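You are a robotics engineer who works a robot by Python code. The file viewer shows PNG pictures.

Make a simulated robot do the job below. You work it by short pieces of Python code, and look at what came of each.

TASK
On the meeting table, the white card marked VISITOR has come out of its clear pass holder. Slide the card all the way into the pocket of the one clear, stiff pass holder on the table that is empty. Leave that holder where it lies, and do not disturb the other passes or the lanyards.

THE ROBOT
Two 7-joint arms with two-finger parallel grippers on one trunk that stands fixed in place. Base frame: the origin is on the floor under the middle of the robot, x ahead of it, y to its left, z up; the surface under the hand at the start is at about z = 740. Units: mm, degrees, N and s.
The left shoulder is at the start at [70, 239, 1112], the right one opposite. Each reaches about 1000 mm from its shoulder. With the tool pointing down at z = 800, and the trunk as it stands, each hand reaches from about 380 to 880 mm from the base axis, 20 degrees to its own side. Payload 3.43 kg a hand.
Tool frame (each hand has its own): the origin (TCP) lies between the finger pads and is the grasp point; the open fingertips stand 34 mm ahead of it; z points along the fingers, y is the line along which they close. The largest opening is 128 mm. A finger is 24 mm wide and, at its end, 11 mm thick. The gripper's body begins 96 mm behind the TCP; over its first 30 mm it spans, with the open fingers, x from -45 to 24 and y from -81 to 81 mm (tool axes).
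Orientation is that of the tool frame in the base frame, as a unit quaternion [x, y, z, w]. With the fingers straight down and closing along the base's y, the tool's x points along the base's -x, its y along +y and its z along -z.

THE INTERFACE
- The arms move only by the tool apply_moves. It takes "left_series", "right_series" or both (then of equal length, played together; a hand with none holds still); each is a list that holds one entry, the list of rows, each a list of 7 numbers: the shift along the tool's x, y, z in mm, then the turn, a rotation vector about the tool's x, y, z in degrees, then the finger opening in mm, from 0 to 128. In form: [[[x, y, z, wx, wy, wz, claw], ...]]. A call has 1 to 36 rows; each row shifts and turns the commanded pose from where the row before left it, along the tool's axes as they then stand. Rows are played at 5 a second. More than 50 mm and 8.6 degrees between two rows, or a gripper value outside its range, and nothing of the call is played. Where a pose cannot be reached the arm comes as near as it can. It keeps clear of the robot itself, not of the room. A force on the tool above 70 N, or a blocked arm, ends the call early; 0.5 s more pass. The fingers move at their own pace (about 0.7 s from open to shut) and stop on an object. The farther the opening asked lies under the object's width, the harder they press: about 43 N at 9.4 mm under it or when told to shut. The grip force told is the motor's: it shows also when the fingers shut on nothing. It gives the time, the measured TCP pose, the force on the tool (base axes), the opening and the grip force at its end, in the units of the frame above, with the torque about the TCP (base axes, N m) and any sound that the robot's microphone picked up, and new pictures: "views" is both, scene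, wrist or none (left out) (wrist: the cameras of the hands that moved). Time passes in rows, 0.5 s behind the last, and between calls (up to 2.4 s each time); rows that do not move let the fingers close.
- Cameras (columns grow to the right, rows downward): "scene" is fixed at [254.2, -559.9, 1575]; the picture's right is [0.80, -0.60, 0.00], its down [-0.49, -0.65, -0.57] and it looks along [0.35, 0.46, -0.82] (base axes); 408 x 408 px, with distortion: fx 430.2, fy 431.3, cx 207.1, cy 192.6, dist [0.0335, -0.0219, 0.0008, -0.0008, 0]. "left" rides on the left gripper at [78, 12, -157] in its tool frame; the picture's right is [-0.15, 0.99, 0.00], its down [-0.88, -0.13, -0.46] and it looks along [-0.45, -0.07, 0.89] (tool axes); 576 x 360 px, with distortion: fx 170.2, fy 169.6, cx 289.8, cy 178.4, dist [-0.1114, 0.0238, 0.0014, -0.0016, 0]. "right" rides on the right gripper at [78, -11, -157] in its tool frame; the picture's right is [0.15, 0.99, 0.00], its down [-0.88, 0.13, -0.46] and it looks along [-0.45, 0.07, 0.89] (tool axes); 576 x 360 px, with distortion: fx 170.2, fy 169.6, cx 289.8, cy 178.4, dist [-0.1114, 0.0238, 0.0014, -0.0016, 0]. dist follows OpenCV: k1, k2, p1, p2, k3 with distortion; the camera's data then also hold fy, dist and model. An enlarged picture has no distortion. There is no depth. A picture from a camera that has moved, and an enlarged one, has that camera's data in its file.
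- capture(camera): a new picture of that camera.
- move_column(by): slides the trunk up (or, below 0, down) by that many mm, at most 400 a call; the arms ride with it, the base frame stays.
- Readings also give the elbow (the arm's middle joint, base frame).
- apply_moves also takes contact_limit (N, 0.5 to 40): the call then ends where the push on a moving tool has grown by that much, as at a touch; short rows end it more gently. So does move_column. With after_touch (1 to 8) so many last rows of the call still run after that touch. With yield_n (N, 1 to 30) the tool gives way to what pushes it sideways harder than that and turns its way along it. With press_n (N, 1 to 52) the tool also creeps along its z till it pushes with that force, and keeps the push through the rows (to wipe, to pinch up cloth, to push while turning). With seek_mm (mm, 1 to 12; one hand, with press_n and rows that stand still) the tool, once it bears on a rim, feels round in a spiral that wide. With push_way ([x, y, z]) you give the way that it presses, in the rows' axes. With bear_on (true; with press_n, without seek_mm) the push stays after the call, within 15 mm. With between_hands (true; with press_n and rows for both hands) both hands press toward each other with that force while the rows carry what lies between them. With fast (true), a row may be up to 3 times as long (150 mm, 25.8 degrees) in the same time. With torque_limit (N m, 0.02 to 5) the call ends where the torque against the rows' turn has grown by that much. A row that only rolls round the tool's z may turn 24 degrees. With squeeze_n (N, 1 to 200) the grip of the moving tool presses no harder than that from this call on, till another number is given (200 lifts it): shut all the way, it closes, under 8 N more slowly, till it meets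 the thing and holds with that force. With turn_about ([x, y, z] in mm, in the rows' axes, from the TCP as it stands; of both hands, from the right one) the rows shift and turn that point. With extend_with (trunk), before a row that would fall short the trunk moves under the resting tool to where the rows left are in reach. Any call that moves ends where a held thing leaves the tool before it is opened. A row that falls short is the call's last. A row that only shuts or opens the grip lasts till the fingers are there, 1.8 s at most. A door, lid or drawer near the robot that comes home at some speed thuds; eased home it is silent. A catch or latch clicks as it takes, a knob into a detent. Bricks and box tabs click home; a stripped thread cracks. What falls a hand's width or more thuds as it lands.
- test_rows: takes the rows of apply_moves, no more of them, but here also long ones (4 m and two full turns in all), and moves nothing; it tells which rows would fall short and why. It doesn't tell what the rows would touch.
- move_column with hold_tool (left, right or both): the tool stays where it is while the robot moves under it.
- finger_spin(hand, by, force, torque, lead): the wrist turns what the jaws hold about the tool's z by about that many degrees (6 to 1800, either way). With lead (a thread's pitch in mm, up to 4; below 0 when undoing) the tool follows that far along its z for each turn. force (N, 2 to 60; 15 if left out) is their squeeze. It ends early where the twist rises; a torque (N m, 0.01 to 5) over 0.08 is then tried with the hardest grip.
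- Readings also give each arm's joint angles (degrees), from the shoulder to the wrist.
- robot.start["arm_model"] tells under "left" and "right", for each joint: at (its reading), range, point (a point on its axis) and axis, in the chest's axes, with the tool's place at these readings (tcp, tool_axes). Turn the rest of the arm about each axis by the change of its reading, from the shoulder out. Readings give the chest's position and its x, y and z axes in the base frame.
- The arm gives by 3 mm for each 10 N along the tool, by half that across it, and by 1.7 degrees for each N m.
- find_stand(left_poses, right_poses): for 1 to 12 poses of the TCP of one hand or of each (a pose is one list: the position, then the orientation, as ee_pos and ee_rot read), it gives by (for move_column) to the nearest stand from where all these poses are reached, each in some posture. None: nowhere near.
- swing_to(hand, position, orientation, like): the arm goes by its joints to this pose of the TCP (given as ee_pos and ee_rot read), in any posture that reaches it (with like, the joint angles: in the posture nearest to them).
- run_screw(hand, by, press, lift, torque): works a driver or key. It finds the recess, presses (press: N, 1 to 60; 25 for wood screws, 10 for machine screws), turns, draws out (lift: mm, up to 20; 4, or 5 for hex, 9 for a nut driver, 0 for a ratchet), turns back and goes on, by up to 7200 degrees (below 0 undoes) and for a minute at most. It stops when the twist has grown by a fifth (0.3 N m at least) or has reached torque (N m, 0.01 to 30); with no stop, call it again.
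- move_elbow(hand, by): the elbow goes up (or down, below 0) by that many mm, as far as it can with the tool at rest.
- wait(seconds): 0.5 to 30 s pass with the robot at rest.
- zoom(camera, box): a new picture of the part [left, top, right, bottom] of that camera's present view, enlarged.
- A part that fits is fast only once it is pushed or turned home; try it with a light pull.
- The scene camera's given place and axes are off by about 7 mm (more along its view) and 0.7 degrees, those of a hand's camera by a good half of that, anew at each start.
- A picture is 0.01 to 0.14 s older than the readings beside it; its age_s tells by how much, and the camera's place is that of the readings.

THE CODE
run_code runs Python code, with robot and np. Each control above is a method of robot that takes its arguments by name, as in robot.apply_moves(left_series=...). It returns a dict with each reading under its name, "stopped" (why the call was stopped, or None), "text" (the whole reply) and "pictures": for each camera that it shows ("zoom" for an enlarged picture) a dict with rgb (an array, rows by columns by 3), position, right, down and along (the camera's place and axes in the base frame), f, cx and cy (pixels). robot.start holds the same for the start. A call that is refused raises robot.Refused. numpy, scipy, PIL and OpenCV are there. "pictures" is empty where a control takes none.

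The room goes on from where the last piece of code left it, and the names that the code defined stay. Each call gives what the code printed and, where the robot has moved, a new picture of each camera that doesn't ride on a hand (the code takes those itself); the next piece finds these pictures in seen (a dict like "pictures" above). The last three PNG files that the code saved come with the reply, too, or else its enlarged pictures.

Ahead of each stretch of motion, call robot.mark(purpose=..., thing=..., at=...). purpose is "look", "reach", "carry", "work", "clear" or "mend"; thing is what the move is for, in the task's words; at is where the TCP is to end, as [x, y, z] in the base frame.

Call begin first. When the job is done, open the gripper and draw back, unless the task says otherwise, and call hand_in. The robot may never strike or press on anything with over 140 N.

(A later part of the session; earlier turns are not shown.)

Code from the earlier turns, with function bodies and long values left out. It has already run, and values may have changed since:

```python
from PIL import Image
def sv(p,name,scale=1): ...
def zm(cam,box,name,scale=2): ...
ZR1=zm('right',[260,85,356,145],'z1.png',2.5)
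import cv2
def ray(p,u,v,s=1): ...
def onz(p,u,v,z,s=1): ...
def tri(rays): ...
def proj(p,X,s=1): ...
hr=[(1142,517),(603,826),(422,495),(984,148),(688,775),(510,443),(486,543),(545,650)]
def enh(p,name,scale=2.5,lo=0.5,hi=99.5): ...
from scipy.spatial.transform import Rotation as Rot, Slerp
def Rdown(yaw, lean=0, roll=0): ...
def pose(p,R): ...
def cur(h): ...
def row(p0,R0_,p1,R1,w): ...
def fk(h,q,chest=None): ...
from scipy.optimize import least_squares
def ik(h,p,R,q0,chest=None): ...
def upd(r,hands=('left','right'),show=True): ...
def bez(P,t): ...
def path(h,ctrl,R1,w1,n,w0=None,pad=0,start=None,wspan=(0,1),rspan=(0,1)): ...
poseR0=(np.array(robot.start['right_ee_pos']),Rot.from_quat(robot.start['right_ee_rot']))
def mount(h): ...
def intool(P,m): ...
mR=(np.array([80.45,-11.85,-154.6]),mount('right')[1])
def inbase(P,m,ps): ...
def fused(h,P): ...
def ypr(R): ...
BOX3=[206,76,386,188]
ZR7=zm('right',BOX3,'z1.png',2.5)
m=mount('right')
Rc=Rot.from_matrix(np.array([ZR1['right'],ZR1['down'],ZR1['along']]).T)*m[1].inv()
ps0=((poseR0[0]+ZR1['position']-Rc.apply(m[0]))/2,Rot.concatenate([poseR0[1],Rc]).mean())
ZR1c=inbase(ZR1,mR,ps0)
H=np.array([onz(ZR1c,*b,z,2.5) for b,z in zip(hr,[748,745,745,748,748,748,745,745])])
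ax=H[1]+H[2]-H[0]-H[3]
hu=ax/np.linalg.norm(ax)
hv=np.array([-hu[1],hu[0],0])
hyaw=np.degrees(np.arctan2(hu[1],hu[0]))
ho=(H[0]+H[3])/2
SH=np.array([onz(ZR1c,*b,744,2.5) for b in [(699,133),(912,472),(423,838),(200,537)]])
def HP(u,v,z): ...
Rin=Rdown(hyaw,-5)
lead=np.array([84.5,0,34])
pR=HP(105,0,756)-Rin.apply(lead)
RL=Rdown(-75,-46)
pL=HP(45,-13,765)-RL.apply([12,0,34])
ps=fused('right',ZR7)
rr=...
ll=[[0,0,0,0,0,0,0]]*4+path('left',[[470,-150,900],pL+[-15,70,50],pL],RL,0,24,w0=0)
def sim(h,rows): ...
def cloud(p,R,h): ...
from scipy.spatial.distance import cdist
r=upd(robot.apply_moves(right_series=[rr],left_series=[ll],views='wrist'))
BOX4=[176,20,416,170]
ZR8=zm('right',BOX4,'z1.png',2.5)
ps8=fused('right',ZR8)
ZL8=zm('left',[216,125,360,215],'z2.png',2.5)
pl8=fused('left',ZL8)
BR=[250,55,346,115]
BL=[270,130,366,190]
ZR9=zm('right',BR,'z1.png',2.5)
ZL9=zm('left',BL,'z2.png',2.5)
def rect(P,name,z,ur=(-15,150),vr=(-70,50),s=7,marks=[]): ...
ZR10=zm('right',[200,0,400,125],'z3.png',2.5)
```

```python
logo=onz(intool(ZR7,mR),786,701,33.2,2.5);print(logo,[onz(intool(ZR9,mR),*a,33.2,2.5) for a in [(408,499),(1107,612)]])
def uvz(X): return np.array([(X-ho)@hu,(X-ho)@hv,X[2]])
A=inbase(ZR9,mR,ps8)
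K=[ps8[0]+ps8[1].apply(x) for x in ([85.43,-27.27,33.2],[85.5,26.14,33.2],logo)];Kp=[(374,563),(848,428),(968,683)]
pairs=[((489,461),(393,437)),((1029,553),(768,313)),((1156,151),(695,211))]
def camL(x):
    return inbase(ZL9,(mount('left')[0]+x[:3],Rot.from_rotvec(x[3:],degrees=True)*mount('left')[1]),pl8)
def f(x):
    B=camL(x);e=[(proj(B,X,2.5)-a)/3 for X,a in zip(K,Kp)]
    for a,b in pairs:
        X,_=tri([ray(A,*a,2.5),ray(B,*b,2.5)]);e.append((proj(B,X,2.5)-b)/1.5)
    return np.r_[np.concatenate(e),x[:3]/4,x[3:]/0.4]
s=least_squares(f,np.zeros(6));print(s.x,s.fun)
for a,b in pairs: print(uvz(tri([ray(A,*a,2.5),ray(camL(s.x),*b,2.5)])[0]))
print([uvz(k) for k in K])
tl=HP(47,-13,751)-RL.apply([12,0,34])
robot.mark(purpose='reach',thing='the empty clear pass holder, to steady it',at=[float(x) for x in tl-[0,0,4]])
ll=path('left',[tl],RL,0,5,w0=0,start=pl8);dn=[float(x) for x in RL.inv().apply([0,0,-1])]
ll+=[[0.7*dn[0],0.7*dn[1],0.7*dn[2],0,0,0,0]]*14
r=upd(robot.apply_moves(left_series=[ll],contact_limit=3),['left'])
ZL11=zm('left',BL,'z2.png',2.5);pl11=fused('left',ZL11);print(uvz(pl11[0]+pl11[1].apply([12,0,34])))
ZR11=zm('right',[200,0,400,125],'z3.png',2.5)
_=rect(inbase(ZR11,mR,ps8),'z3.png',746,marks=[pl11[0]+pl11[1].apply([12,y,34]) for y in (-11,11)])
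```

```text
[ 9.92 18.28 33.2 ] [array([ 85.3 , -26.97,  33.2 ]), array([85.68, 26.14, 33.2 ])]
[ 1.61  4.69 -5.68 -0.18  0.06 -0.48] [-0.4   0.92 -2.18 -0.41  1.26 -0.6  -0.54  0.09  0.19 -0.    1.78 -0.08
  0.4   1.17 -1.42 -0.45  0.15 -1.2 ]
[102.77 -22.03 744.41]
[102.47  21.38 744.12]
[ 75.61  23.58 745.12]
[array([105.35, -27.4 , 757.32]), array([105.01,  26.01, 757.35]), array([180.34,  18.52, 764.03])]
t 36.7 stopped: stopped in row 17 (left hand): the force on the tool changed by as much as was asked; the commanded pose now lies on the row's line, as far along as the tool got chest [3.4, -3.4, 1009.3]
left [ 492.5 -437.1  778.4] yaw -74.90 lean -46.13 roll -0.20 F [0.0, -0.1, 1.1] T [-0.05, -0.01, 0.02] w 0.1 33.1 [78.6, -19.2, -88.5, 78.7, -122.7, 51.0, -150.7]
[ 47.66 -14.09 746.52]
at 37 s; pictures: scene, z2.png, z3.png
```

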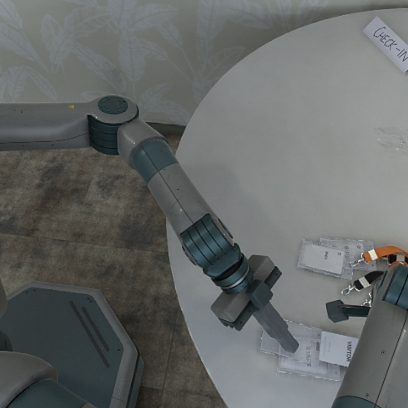

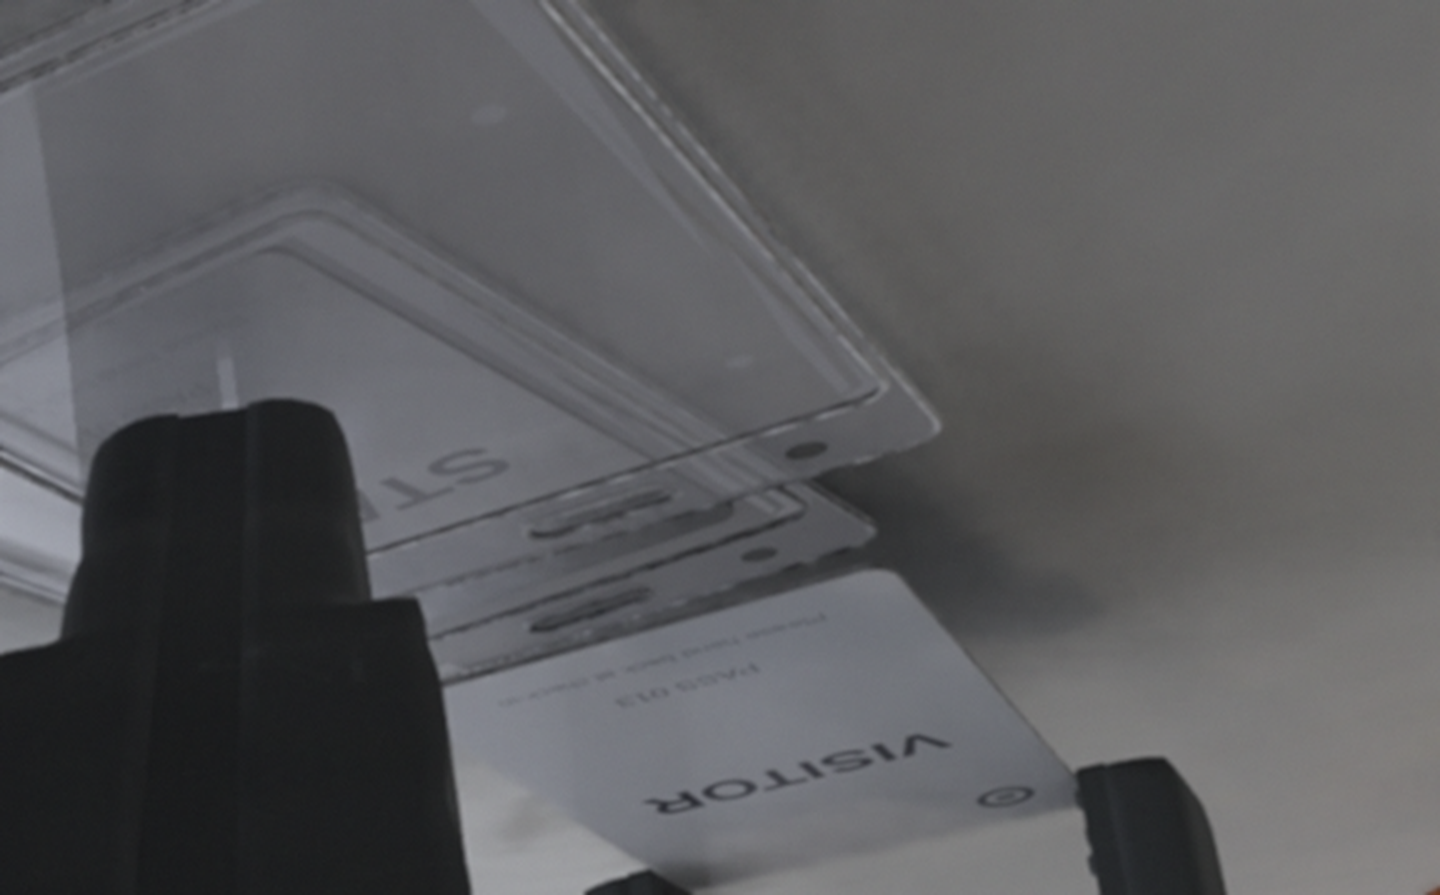

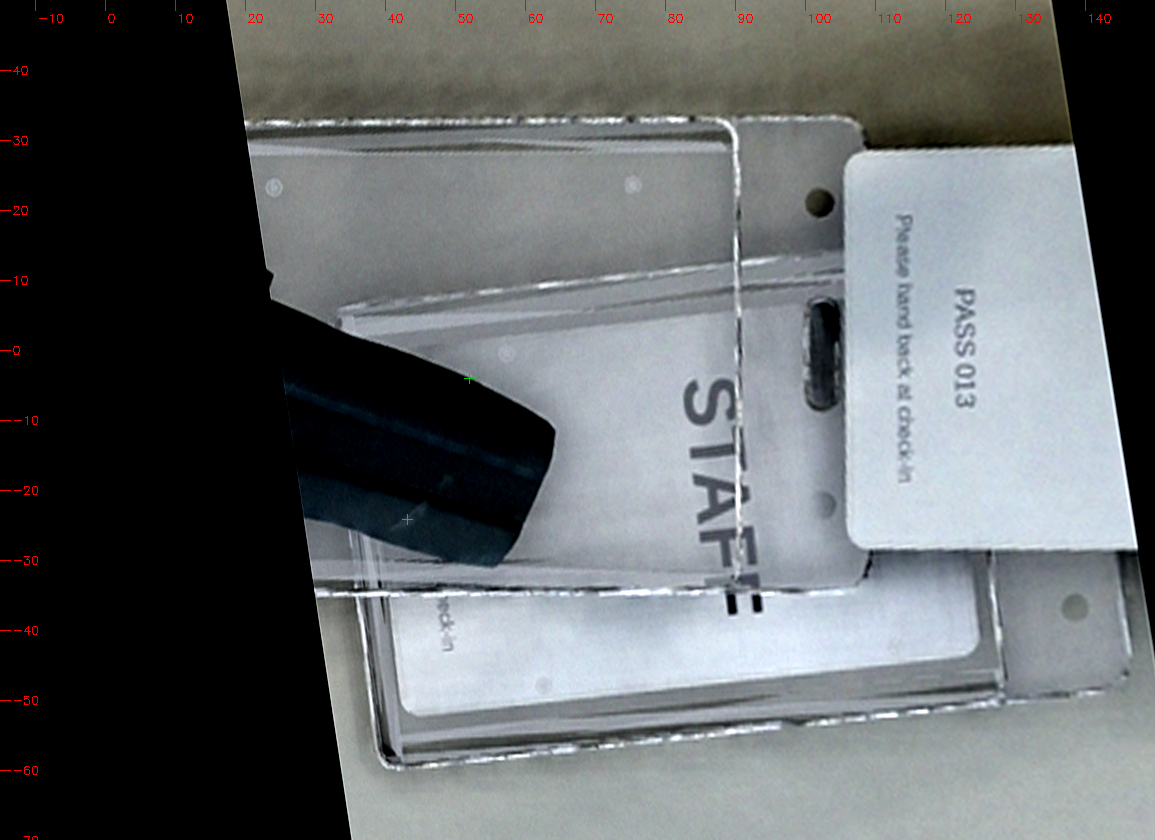

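```python
robot.mark(purpose='work',thing='the empty clear pass holder, held in place',at=[float(x) for x in cur('left')[0]])
r=upd(robot.apply_moves(left_series=[[[0,0,0,0,0,0,0]]*3],press_n=5,push_way=dn,bear_on=True),['left']);print(r['text'][-300:])
lead=np.array([85.5,-0.45,34])
cmd=ps8
def lead_rows(steps,w=0):
    # steps: (u,v,z,lean) of the card's lower leading edge
    global cmd
    rows=[];c=cmd
    for u,v,z,ln in steps:
        R=Rdown(YAW,ln,ROLL);p=HP(u,v,z)-R.apply(lead);rows.append(row(*c,p,R,w));c=(p,R)
    cmd=c;return rows
YAW=hyaw+0.35;ROLL=0
print(uvz(cmd[0]+cmd[1].apply(lead)))
rr=lead_rows([(104.2,-.7,755.3,-4.9),(102,-.7,752.4,-4.6),(99.6,-.7,749,-4.3),(97.8,-.7,746.3,-4.1),(96.8,-.7,744.9,-4),(96.3,-.7,744.3,-4)])
robot.mark(purpose='carry',thing='the white card marked VISITOR',at=[float(x) for x in cmd[0]])
r=upd(robot.apply_moves(right_series=[rr]))
def look(zr=745,boxr=[200,30,400,155],boxl=[280,140,376,200],ur=(30,150)):
    global ZRx,ZLx,psx
    ZRx=zm('right',boxr,'z1.png',2.5);psx=fused('right',ZRx)
    print('tcp',uvz(psx[0]),ypr(psx[1]),'lead',uvz(psx[0]+psx[1].apply(lead)),'front',uvz(psx[0]+psx[1].apply([12,0,34])),'cmd',uvz(cmd[0]))
    rect(inbase(ZRx,mR,psx),'z1.png',zr,ur=ur,vr=(-45,45),s=9)
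    ZLx=zm('left',boxl,'z2.png',2.5);enh(ZLx,'z2.png')
look()
```

```text
t 37.4 stopped: None chest [3.2, -3.1, 1009.4]
left [ 492.9 -436.7  778.3] yaw -75.16 lean -46.39 roll -0.18 F [0.4, 0.4, 3.6] T [-0.07, -0.02, -0.01] w 0.1 33.1 [78.5, -19.1, -88.5, 78.7, -122.8, 50.8, -150.8]
, 69.1, -92.4, 91.0, -93.4, 90.2, -107.3]
right_elbow: [254.0, -626.2, 1024.0]
left joints allow a turn about the tool's z of: [40.0, -80.0]
trunk travel left (down, up): [-491.0, 449.0]
chest position: [3.2, -3.1, 1009.4]
chest axes: [[1.0, 0.0, -0.0035], [0.0, 1.0, 0.0028], [0.0035, -0.0028, 1.0]]
[105.22  -0.58 756.53]
t 38.9 stopped: None chest [3.1, -3.1, 1009.3]
left [ 492.9 -436.7  778.3] yaw -75.16 lean -46.39 roll -0.18 F [-1.2, 0.6, 4.5] T [-0.03, 0.01, 0.05] w 0.1 33.1 [78.5, -19.1, -88.5, 78.7, -122.8, 50.7, -150.8]
right [ 589.2 -545.4  783.6] yaw -50.72 lean -4.00 roll 0.14 F [0.1, 0.0, 0.9] T [-0.01, 0.0, -0.02] w 53.7 6.5 [93.3, 69.2, -92.6, 91.8, -93.1, 89.3, -106.6]
tcp [179.91  -0.92 783.54] [-50.8   -4.03   0.12] lead [ 97.01  -1.83 743.63] front [170.33  -1.04 748.79] cmd [179.22   0.26 784.18]
at 39 s; pictures: scene, z1.png, z2.png
```

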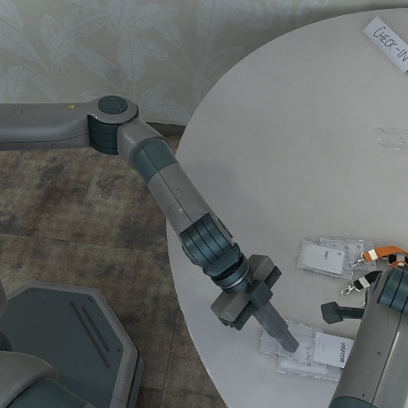

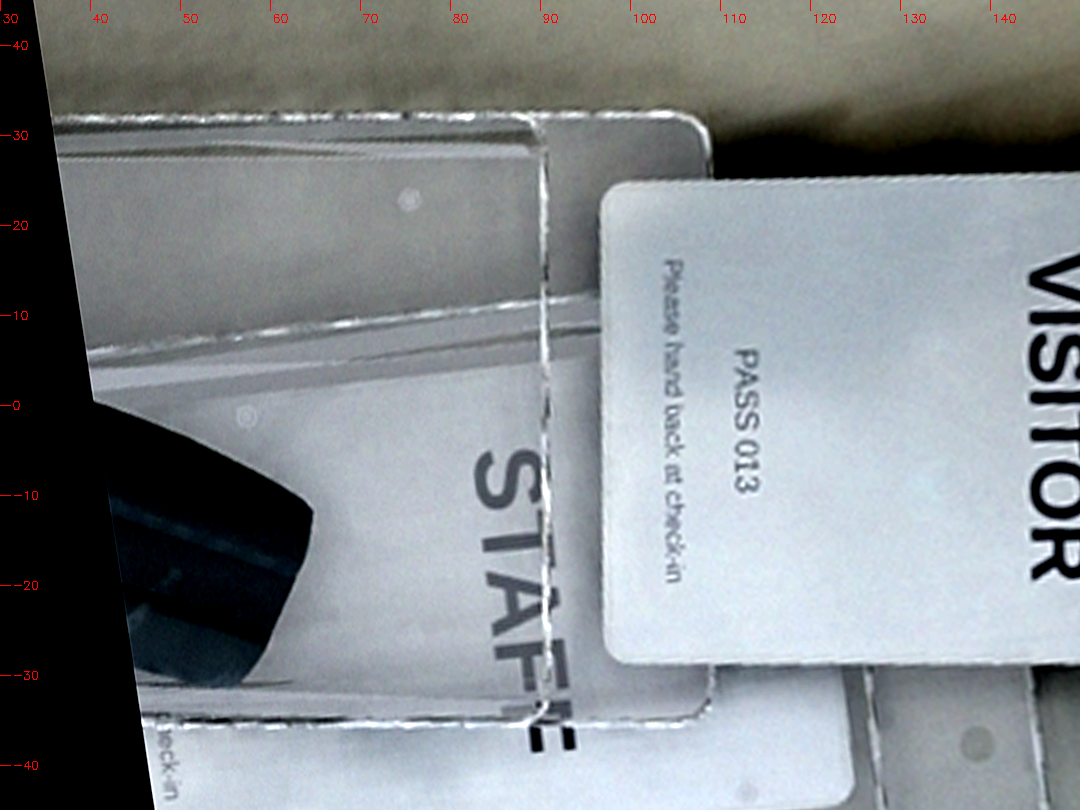

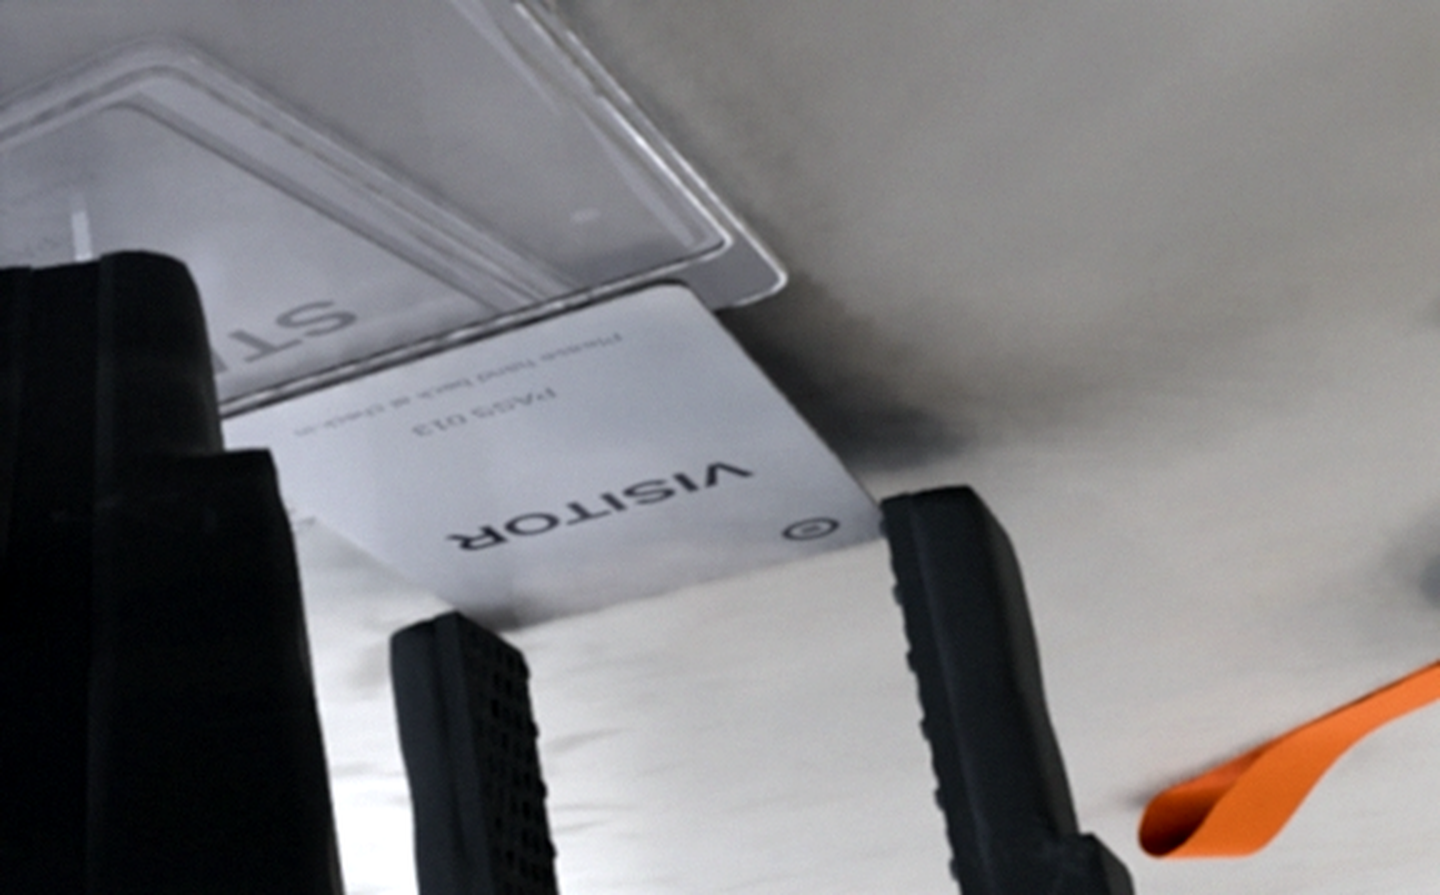

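```python
from scipy.ndimage import map_coordinates,gaussian_filter
def gray(P): return P['rgb'].astype(float).mean(2)
def card_shift(Pref,Pnew,xr=(5,82)):
    X,Y=np.meshgrid(np.arange(xr[0],xr[1],.2),np.arange(-24.5,24,.2))
    def samp(P,G,x):
        Q=np.stack([X+x[0]-Y*x[2]/57.3,Y+x[1]+(X-7)*x[2]/57.3,33.2-x[3]-(X-7)/78.5*(x[4]-x[3])],-1)
        uv=proj(intool(P,mR),Q);ok=(uv[0]>4)&(uv[1]>4)&(uv[0]<G.shape[1]-5)&(uv[1]<G.shape[0]-5)
        return map_coordinates(G,[uv[1],uv[0]],order=1),ok
    def prep(P):
        g=np.log(gray(P)+5);return gaussian_filter(g,1.0)-gaussian_filter(g,3)
    G0,G1=prep(Pref),prep(Pnew);a,ok=samp(Pref,G0,np.zeros(5));ok&=samp(Pnew,G1,np.zeros(5))[1]
    s=least_squares(lambda x:(samp(Pnew,G1,x-1)[0]*x[5]-a)[ok],np.ones(6),diff_step=0.02)
    return s.x-1
Zc=zm('right',BOX3,'z1.png',2.5);print('dx,dy,dyaw,up at grip,up at lead',card_shift(ZR7,Zc))
Zd=zm('right',BR,'z1.png',2.5);print(card_shift(ZR9,Zd));enh(Zd,'z1.png')
print([onz(intool(Zd,mR),*a,33.2,2.5) for a in [(408,499),(1107,612)]])
mL=(mount('left')[0]+s.x[:3],Rot.from_rotvec(s.x[3:],degrees=True)*mount('left')[1])
def zat(P,ps,px,u):
    o,d=ray(inbase(P,mL,ps),*px,2.5);t=(u-(o-ho)@hu)/(d@hu);return uvz(o+t*d)
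print('before: hole',zat(ZL11,pl11,(806,450),102.3),'tab corner',zat(ZL11,pl11,(940,425),107),'card',zat(ZL11,pl11,(800,589),105.1),'mouth',zat(ZL11,pl11,(760,433),90.5))
print('now: tab corner',zat(ZLx,pl11,(786,278),107),'card top',zat(ZLx,pl11,(600,301),96.7),'card low',zat(ZLx,pl11,(600,293),96.7),'mouth',zat(ZLx,pl11,(600,285),90.5))
Ze=zm('left',[300,146,348,176],'z2.png',2.5);enh(Ze,'z2.png')
```

```text
dx,dy,dyaw,up at grip,up at lead [-0.   -0.01 -0.03  0.03  0.15 -0.05]
[ 0.   -0.01 -0.01 -0.02  0.37 -0.01]
[array([ 85.3 , -26.97,  33.2 ]), array([85.68, 26.14, 33.2 ])]
before: hole [102.3   21.09 744.28] tab corner [107.    33.15 743.8 ] card [105.1   17.38 756.95] mouth [ 90.5   20.13 746.16]
now: tab corner [107.    32.7  743.83] card top [ 96.7   17.09 744.88] card low [ 96.7   17.23 744.08] mouth [ 90.5   19.08 745.91]
at 39 s; pictures: z1.png, z2.png
```

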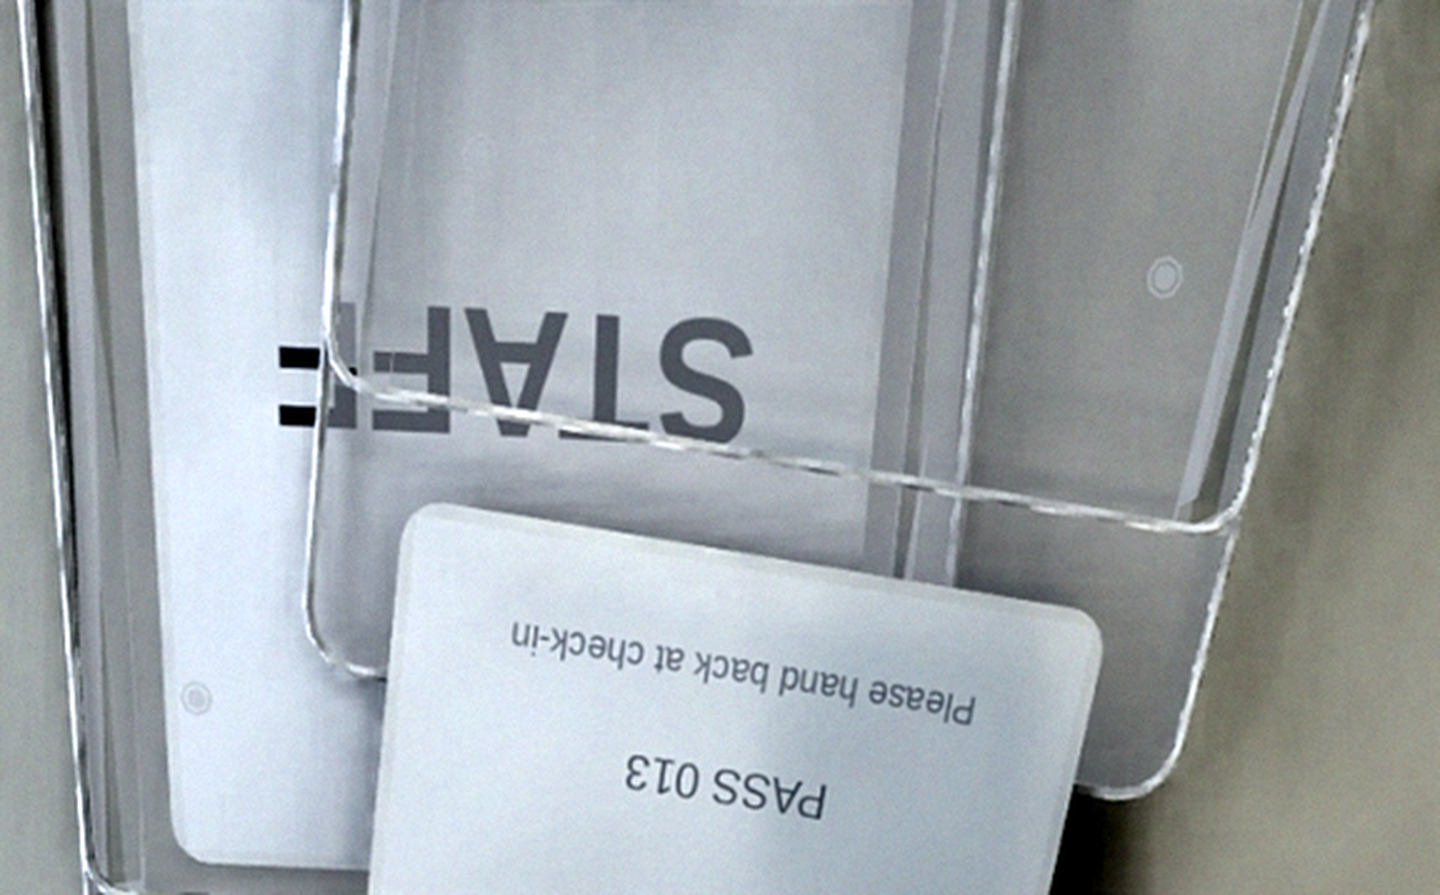

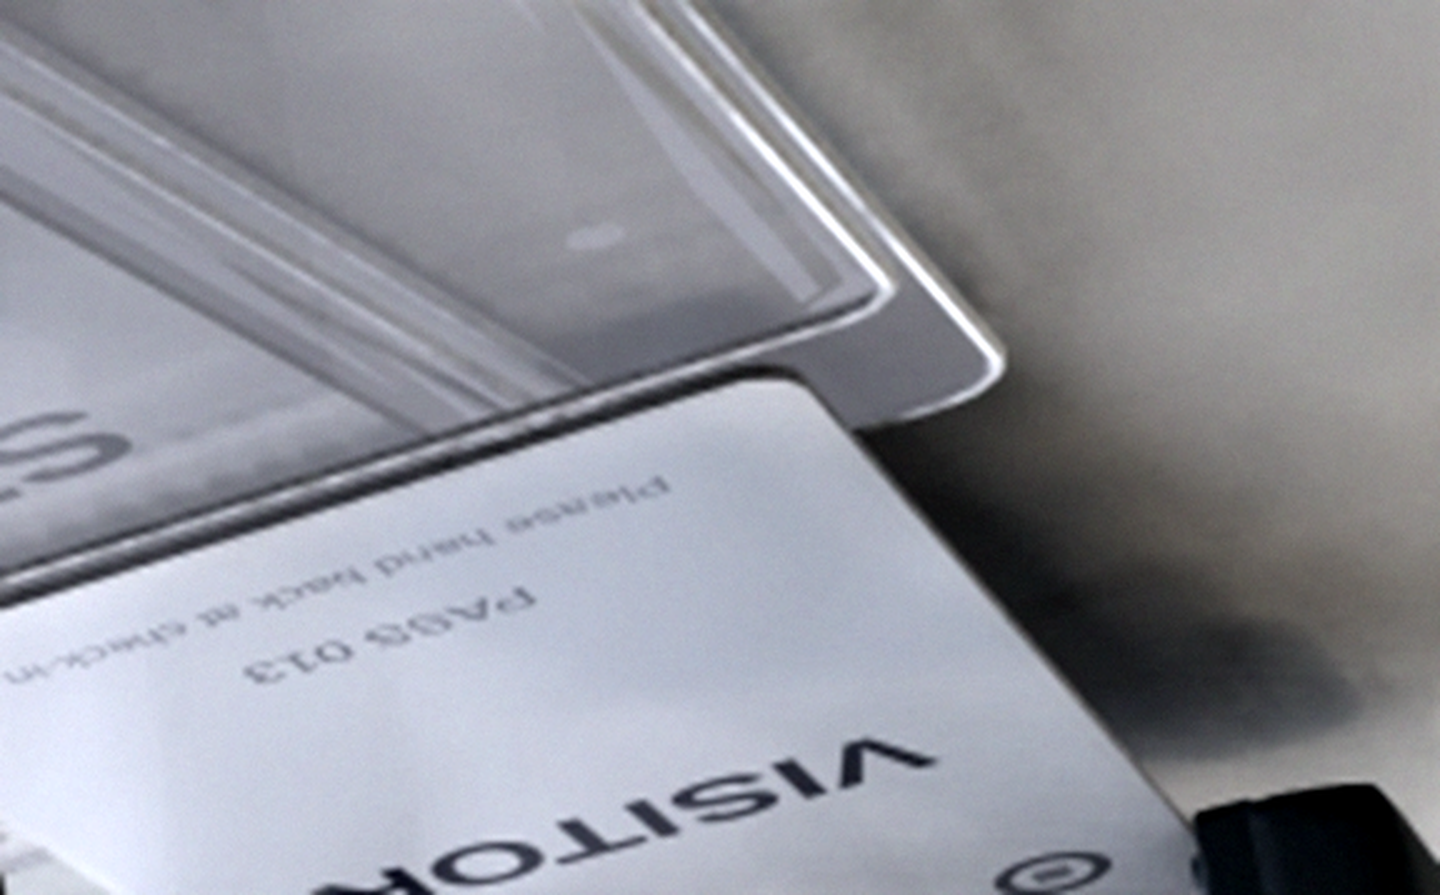

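```python
steps=[(95,-.65,744.1,-3.8),(93.3,-.6,744.0,-3.5),(91.8,-.6,744,-3.2),(90.6,-.6,744,-3.0),(89.4,-.6,744,-2.8),(88,-.6,744,-2.5),(86.2,-.6,744,-2.1),(84,-.6,744,-1.7),(81.5,-.6,744,-1.4),(79,-.6,744,-1.2)]
rr=lead_rows(steps)
robot.mark(purpose='work',thing='the white card marked VISITOR, into the pocket',at=[float(x) for x in HP(103.5,0,778.5)])
r=upd(robot.apply_moves(right_series=[rr],contact_limit=3.5))
look()
Zc=zm('right',BOX3,'z3.png',2.5);print('dx,dy,dyaw,up at grip,up at lead',card_shift(ZR7,Zc));enh(Zc,'z3.png')
```

```text
t 41.5 stopped: None chest [3.1, -3.1, 1009.3]
left [ 492.9 -436.6  778.3] yaw -75.16 lean -46.39 roll -0.18 F [-0.1, 0.4, 4.5] T [-0.07, -0.03, -0.02] w 0.1 33.3 [78.5, -19.1, -88.5, 78.7, -122.8, 50.7, -150.8]
right [ 579.9 -534.5  780.4] yaw -50.82 lean -1.33 roll 0.13 F [-0.1, 0.5, -0.3] T [0.01, -0.01, 0.04] w 53.7 6.2 [92.6, 69.4, -92.2, 92.7, -90.6, 89.9, -105.9]
tcp [164.07  -0.99 779.64] [-50.85  -1.27   0.08] lead [ 79.34  -1.81 743.75] front [152.82  -1.08 745.38] cmd [163.76   0.37 779.78]
dx,dy,dyaw,up at grip,up at lead [ 0.13 -0.85  1.98 -2.7   2.96 -0.79]
at 42 s; pictures: scene, z1.png, z2.png, z3.png
```

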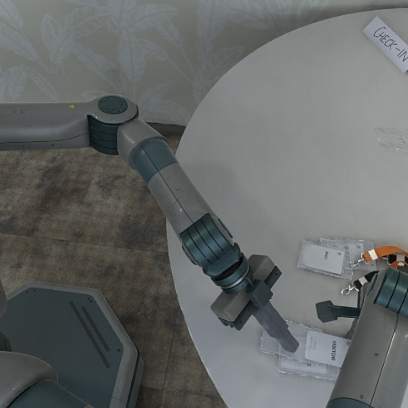

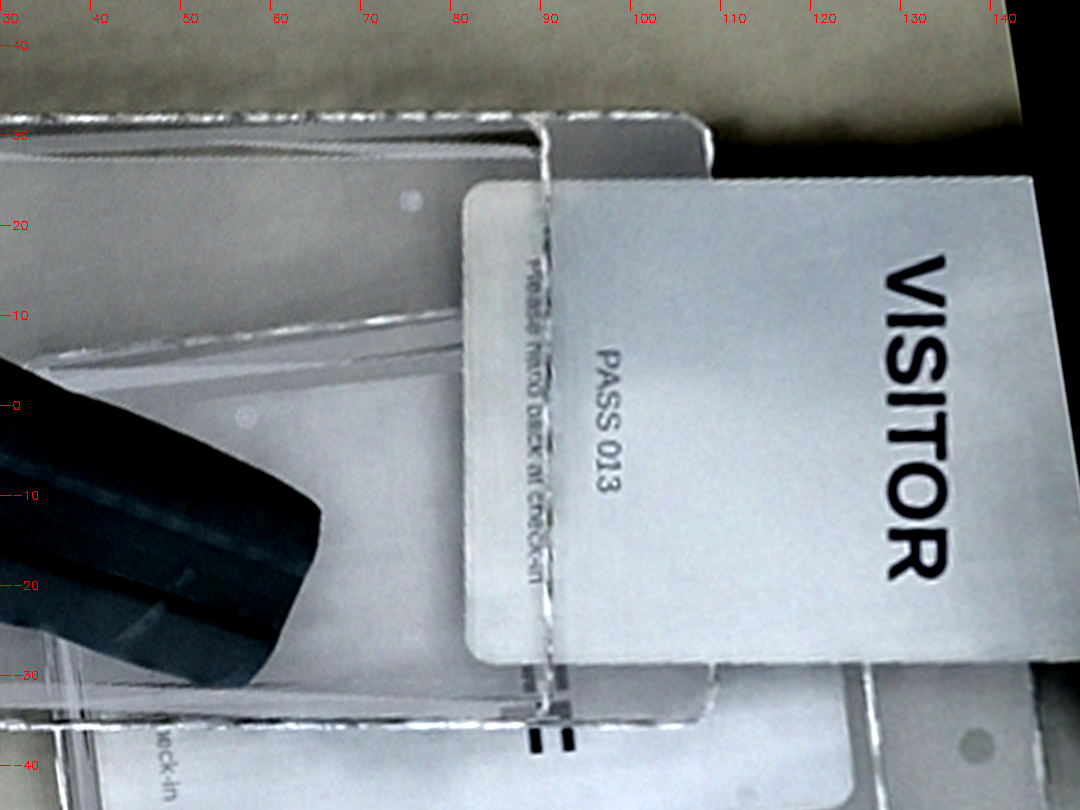

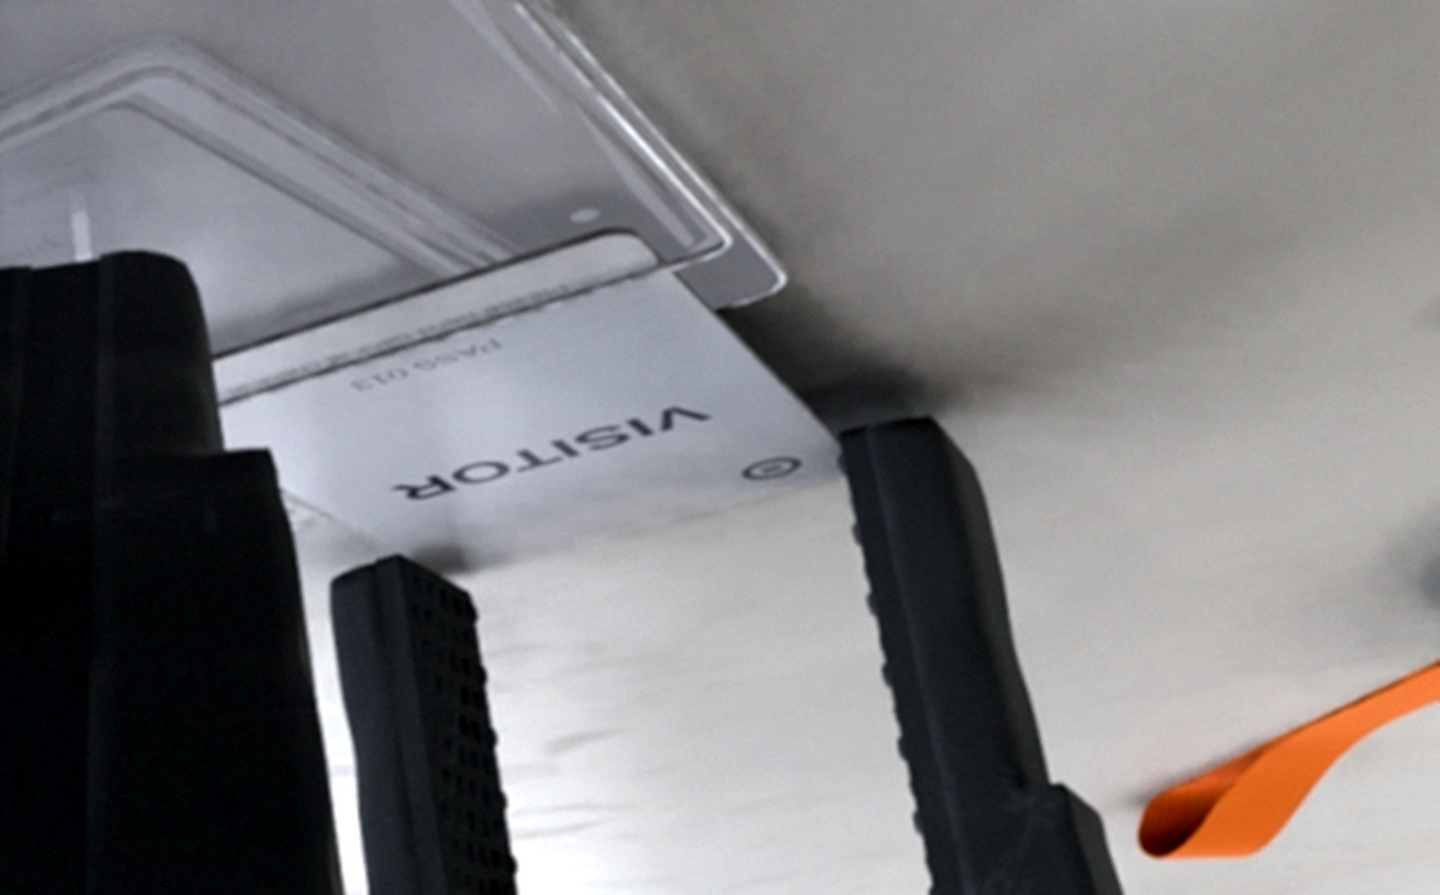

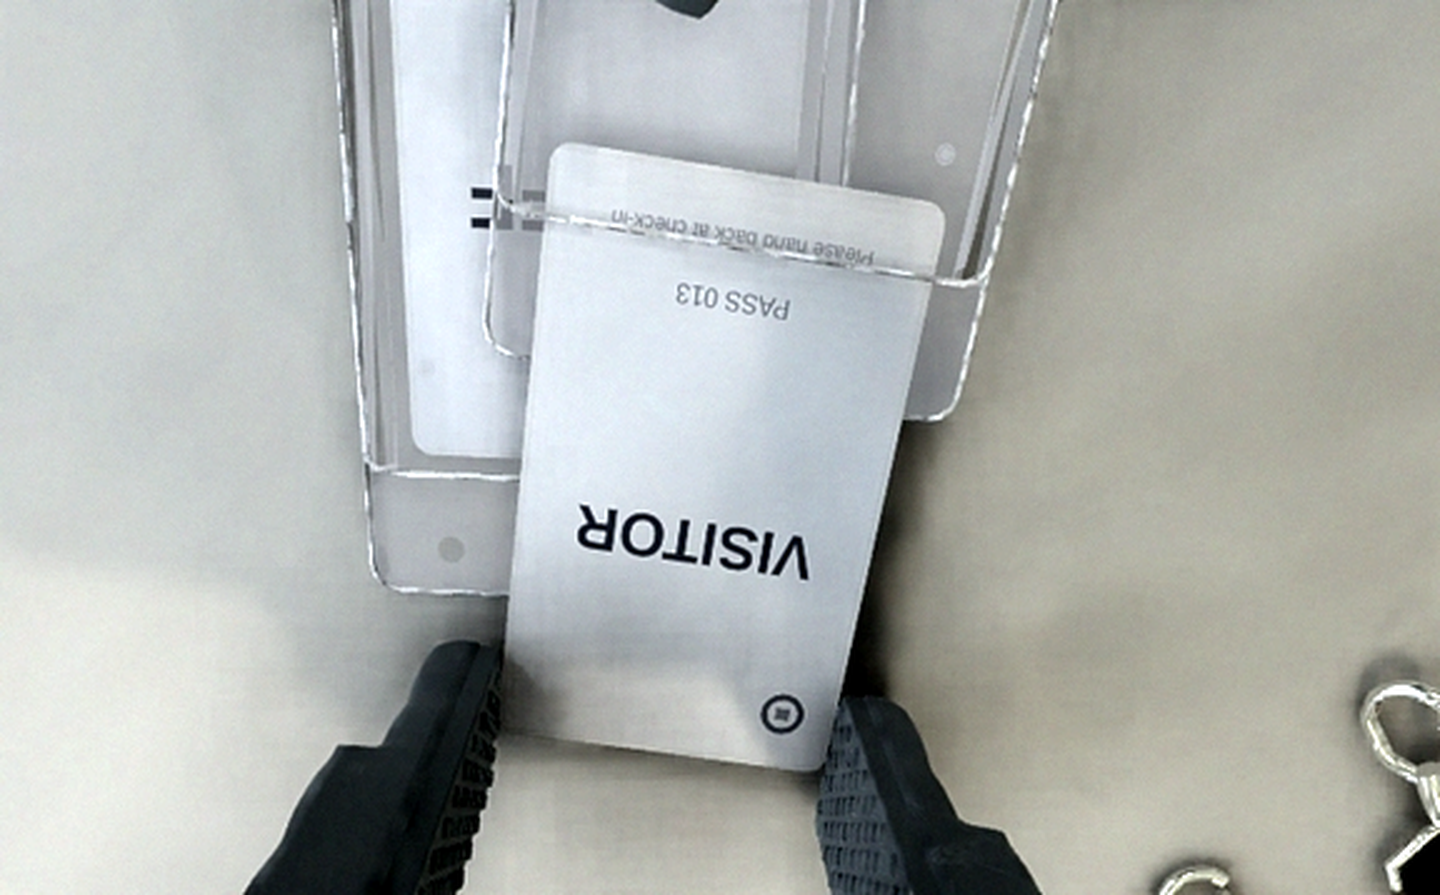

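```python
def card_shift(Pref,Pnew,x0=(0,0,0,0,0),xr=(5,82)):
    X,Y=np.meshgrid(np.arange(xr[0],xr[1],.2),np.arange(-24.5,24,.2))
    def samp(P,G,x):
        Q=np.stack([X+x[0]-Y*x[2]/57.3,Y+x[1]+(X-7)*x[2]/57.3,33.2-x[3]-(X-7)/78.5*(x[4]-x[3])],-1)
        uv=proj(intool(P,mR),Q);ok=(uv[0]>4)&(uv[1]>4)&(uv[0]<G.shape[1]-5)&(uv[1]<G.shape[0]-5)
        return map_coordinates(G,[uv[1],uv[0]],order=1),ok
    def prep(P):
        g=np.log(gray(P)+5);return gaussian_filter(g,1.0)-gaussian_filter(g,3)
    G0,G1=prep(Pref),prep(Pnew);a,ok=samp(Pref,G0,np.zeros(5));ok&=samp(Pnew,G1,np.array(x0))[1]
    s=least_squares(lambda x:(samp(Pnew,G1,x[:5]-1+x0)[0]*x[5]-a)[ok],np.ones(6),diff_step=0.02)
    return s.x[:5]-1+x0,s.x[5]
print(card_shift(ZR7,Zc,(-2.2,0,0,0,0),xr=(5,73)))
print(r['text'][-500:])
Zg=zm('right',[250,128,346,188],'z1.png',2.5);enh(Zg,'z1.png')
Zh=zm('left',[296,155,352,190],'z2.png',2.5);enh(Zh,'z2.png')
print('now: tab corner',zat(ZLx,pl11,(786,278),107),'card top',zat(ZLx,pl11,(560,247),81.3),'logo',zat(ZLx,pl11,(772,468),81.3+75.6))
```

```text
(array([-2.29, -0.  , -0.06, -0.1 ,  0.42]), np.float64(0.9653333615643925))
 780.4]
right_ee_rot: [0.429, 0.903, -0.006, 0.01]
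right_ft_force: [-0.1, 0.5, -0.3]
right_ft_torque: [0.01, -0.01, 0.04]
right_gripper_width: 53.7
right_gripper_force: 6.2
right_joint angles: [92.6, 69.4, -92.2, 92.7, -90.6, 89.9, -105.9]
right_elbow: [249.7, -628.5, 1019.4]
right joints allow a turn about the tool's z of: [270.0, -60.0]
trunk travel left (down, up): [-491.0, 449.0]
chest position: [3.1, -3.1, 1009.3]
chest axes: [[1.0, 0.0, -0.0035], [0.0, 1.0, 0.0028], [0.0035, -0.0028, 1.0]]
now: tab corner [107.    32.7  743.83] card top [ 81.3   18.61 745.11] logo [156.9   17.06 746.25]
at 42 s; pictures: z1.png, z2.png
```

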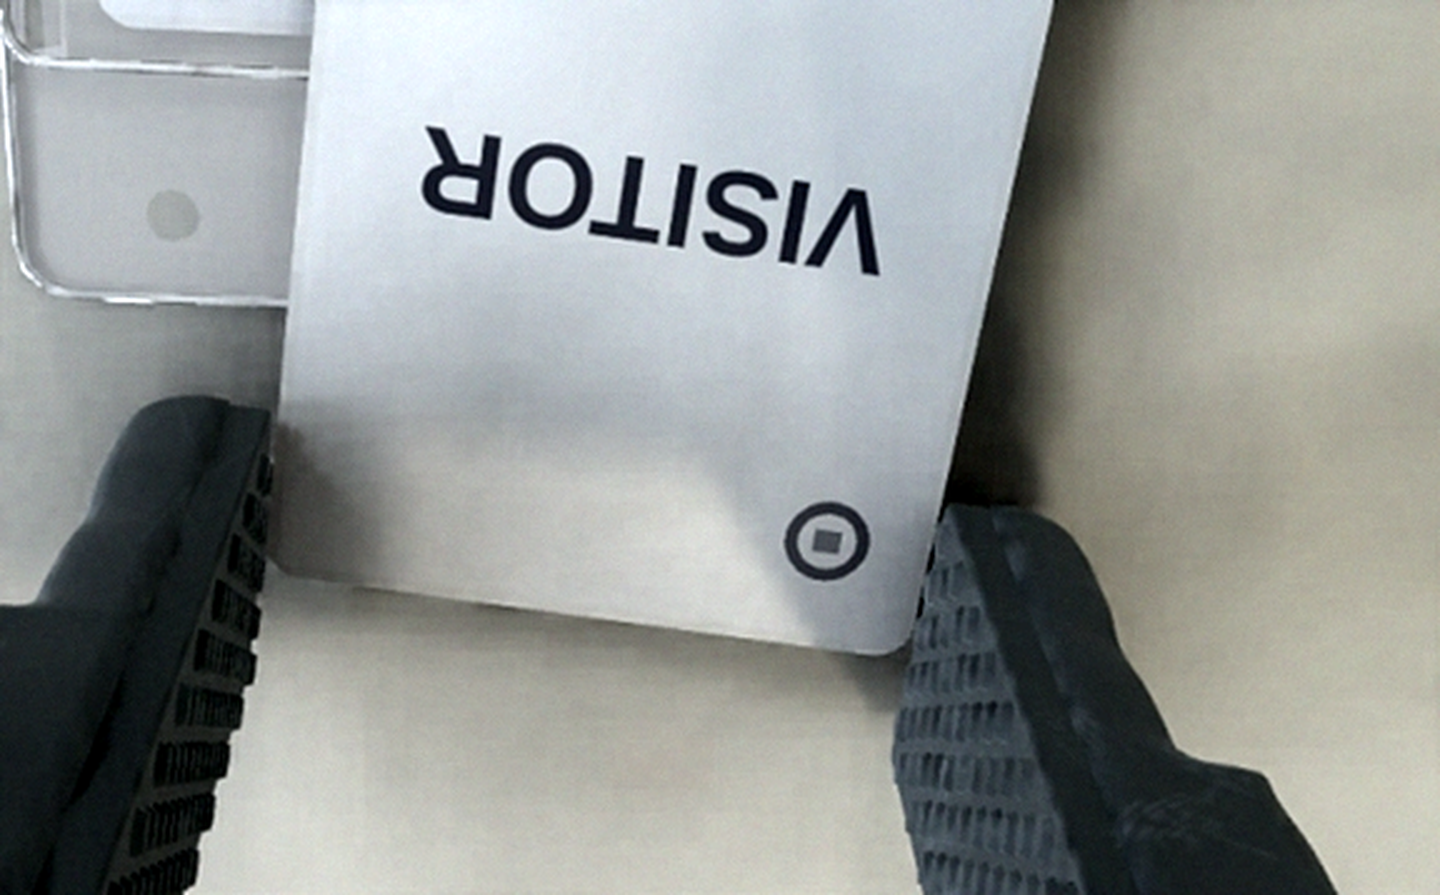

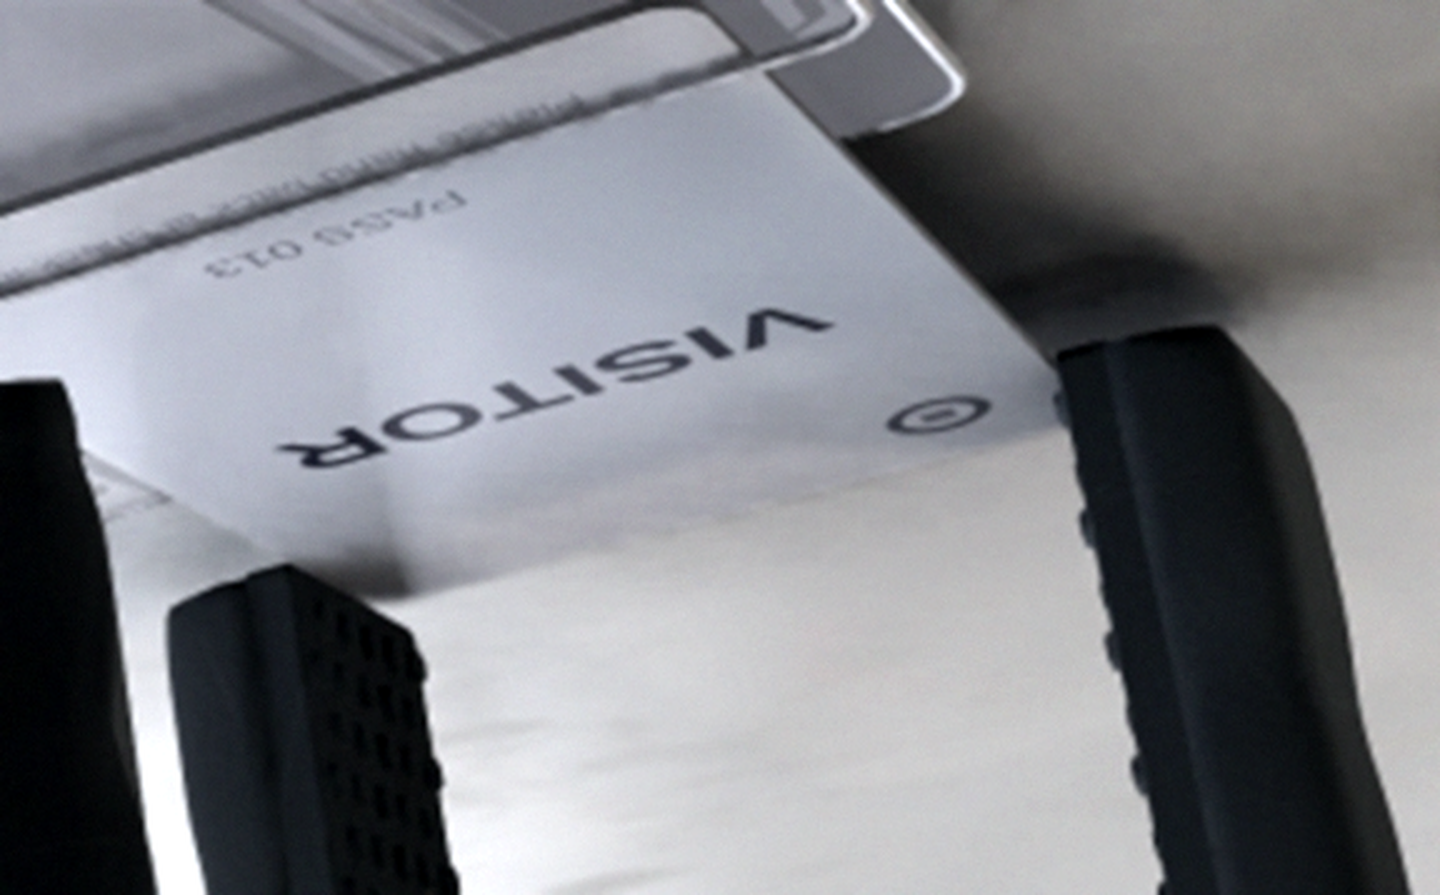

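```python
steps=[(77.5,-.6,744.05,-1.0),(75,-.6,744.1,-.8),(72,-.6,744.15,-.65),(68.5,-.6,744.2,-.5)]+[(u,-.6,744.26,-.4) for u in (64.5,60.5,56.5,52.5,48.5,44.5,41,38.5,37.5)]
rr=lead_rows(steps)
r=upd(robot.apply_moves(right_series=[rr],contact_limit=4))
look(ur=(10,140))
Zc=zm('right',BOX3,'z3.png',2.5);print('dx,dy,dyaw,up at grip,up at lead',card_shift(ZR7,Zc,(-2.3,0,0,0,0),xr=(5,55)));enh(Zc,'z3.png')
```

```text
t 43.3 stopped: stopped in row 8 (right hand): the held thing left the tool; the commanded pose is now the measured one chest [3.0, -3.1, 1009.3]
left [ 492.9 -436.6  778.3] yaw -75.16 lean -46.39 roll -0.18 F [0.2, 0.1, 4.8] T [-0.09, -0.01, 0.01] w 0.1 33.7 [78.5, -19.1, -88.5, 78.7, -122.8, 50.7, -150.8]
right [ 565.6 -516.1  779.1] yaw -50.82 lean -0.67 roll -0.19 F [0.5, -0.3, 0.7] T [-0.02, -0.03, 0.01] w 43.0 0.0 [92.3, 70.5, -91.8, 97.0, -90.1, 89.8, -102.8]
tcp [142.01  -1.46 778.51] [-50.8   -0.67  -0.11] lead [ 56.91  -2.24 743.52] front [130.4   -1.45 744.37] cmd [122.76   0.37 778.86]
dx,dy,dyaw,up at grip,up at lead (array([ -2.49,   0.23,   0.13,   2.81, -12.26]), np.float64(-0.006581863477414643))
at 46 s; pictures: scene, z1.png, z2.png, z3.png
```

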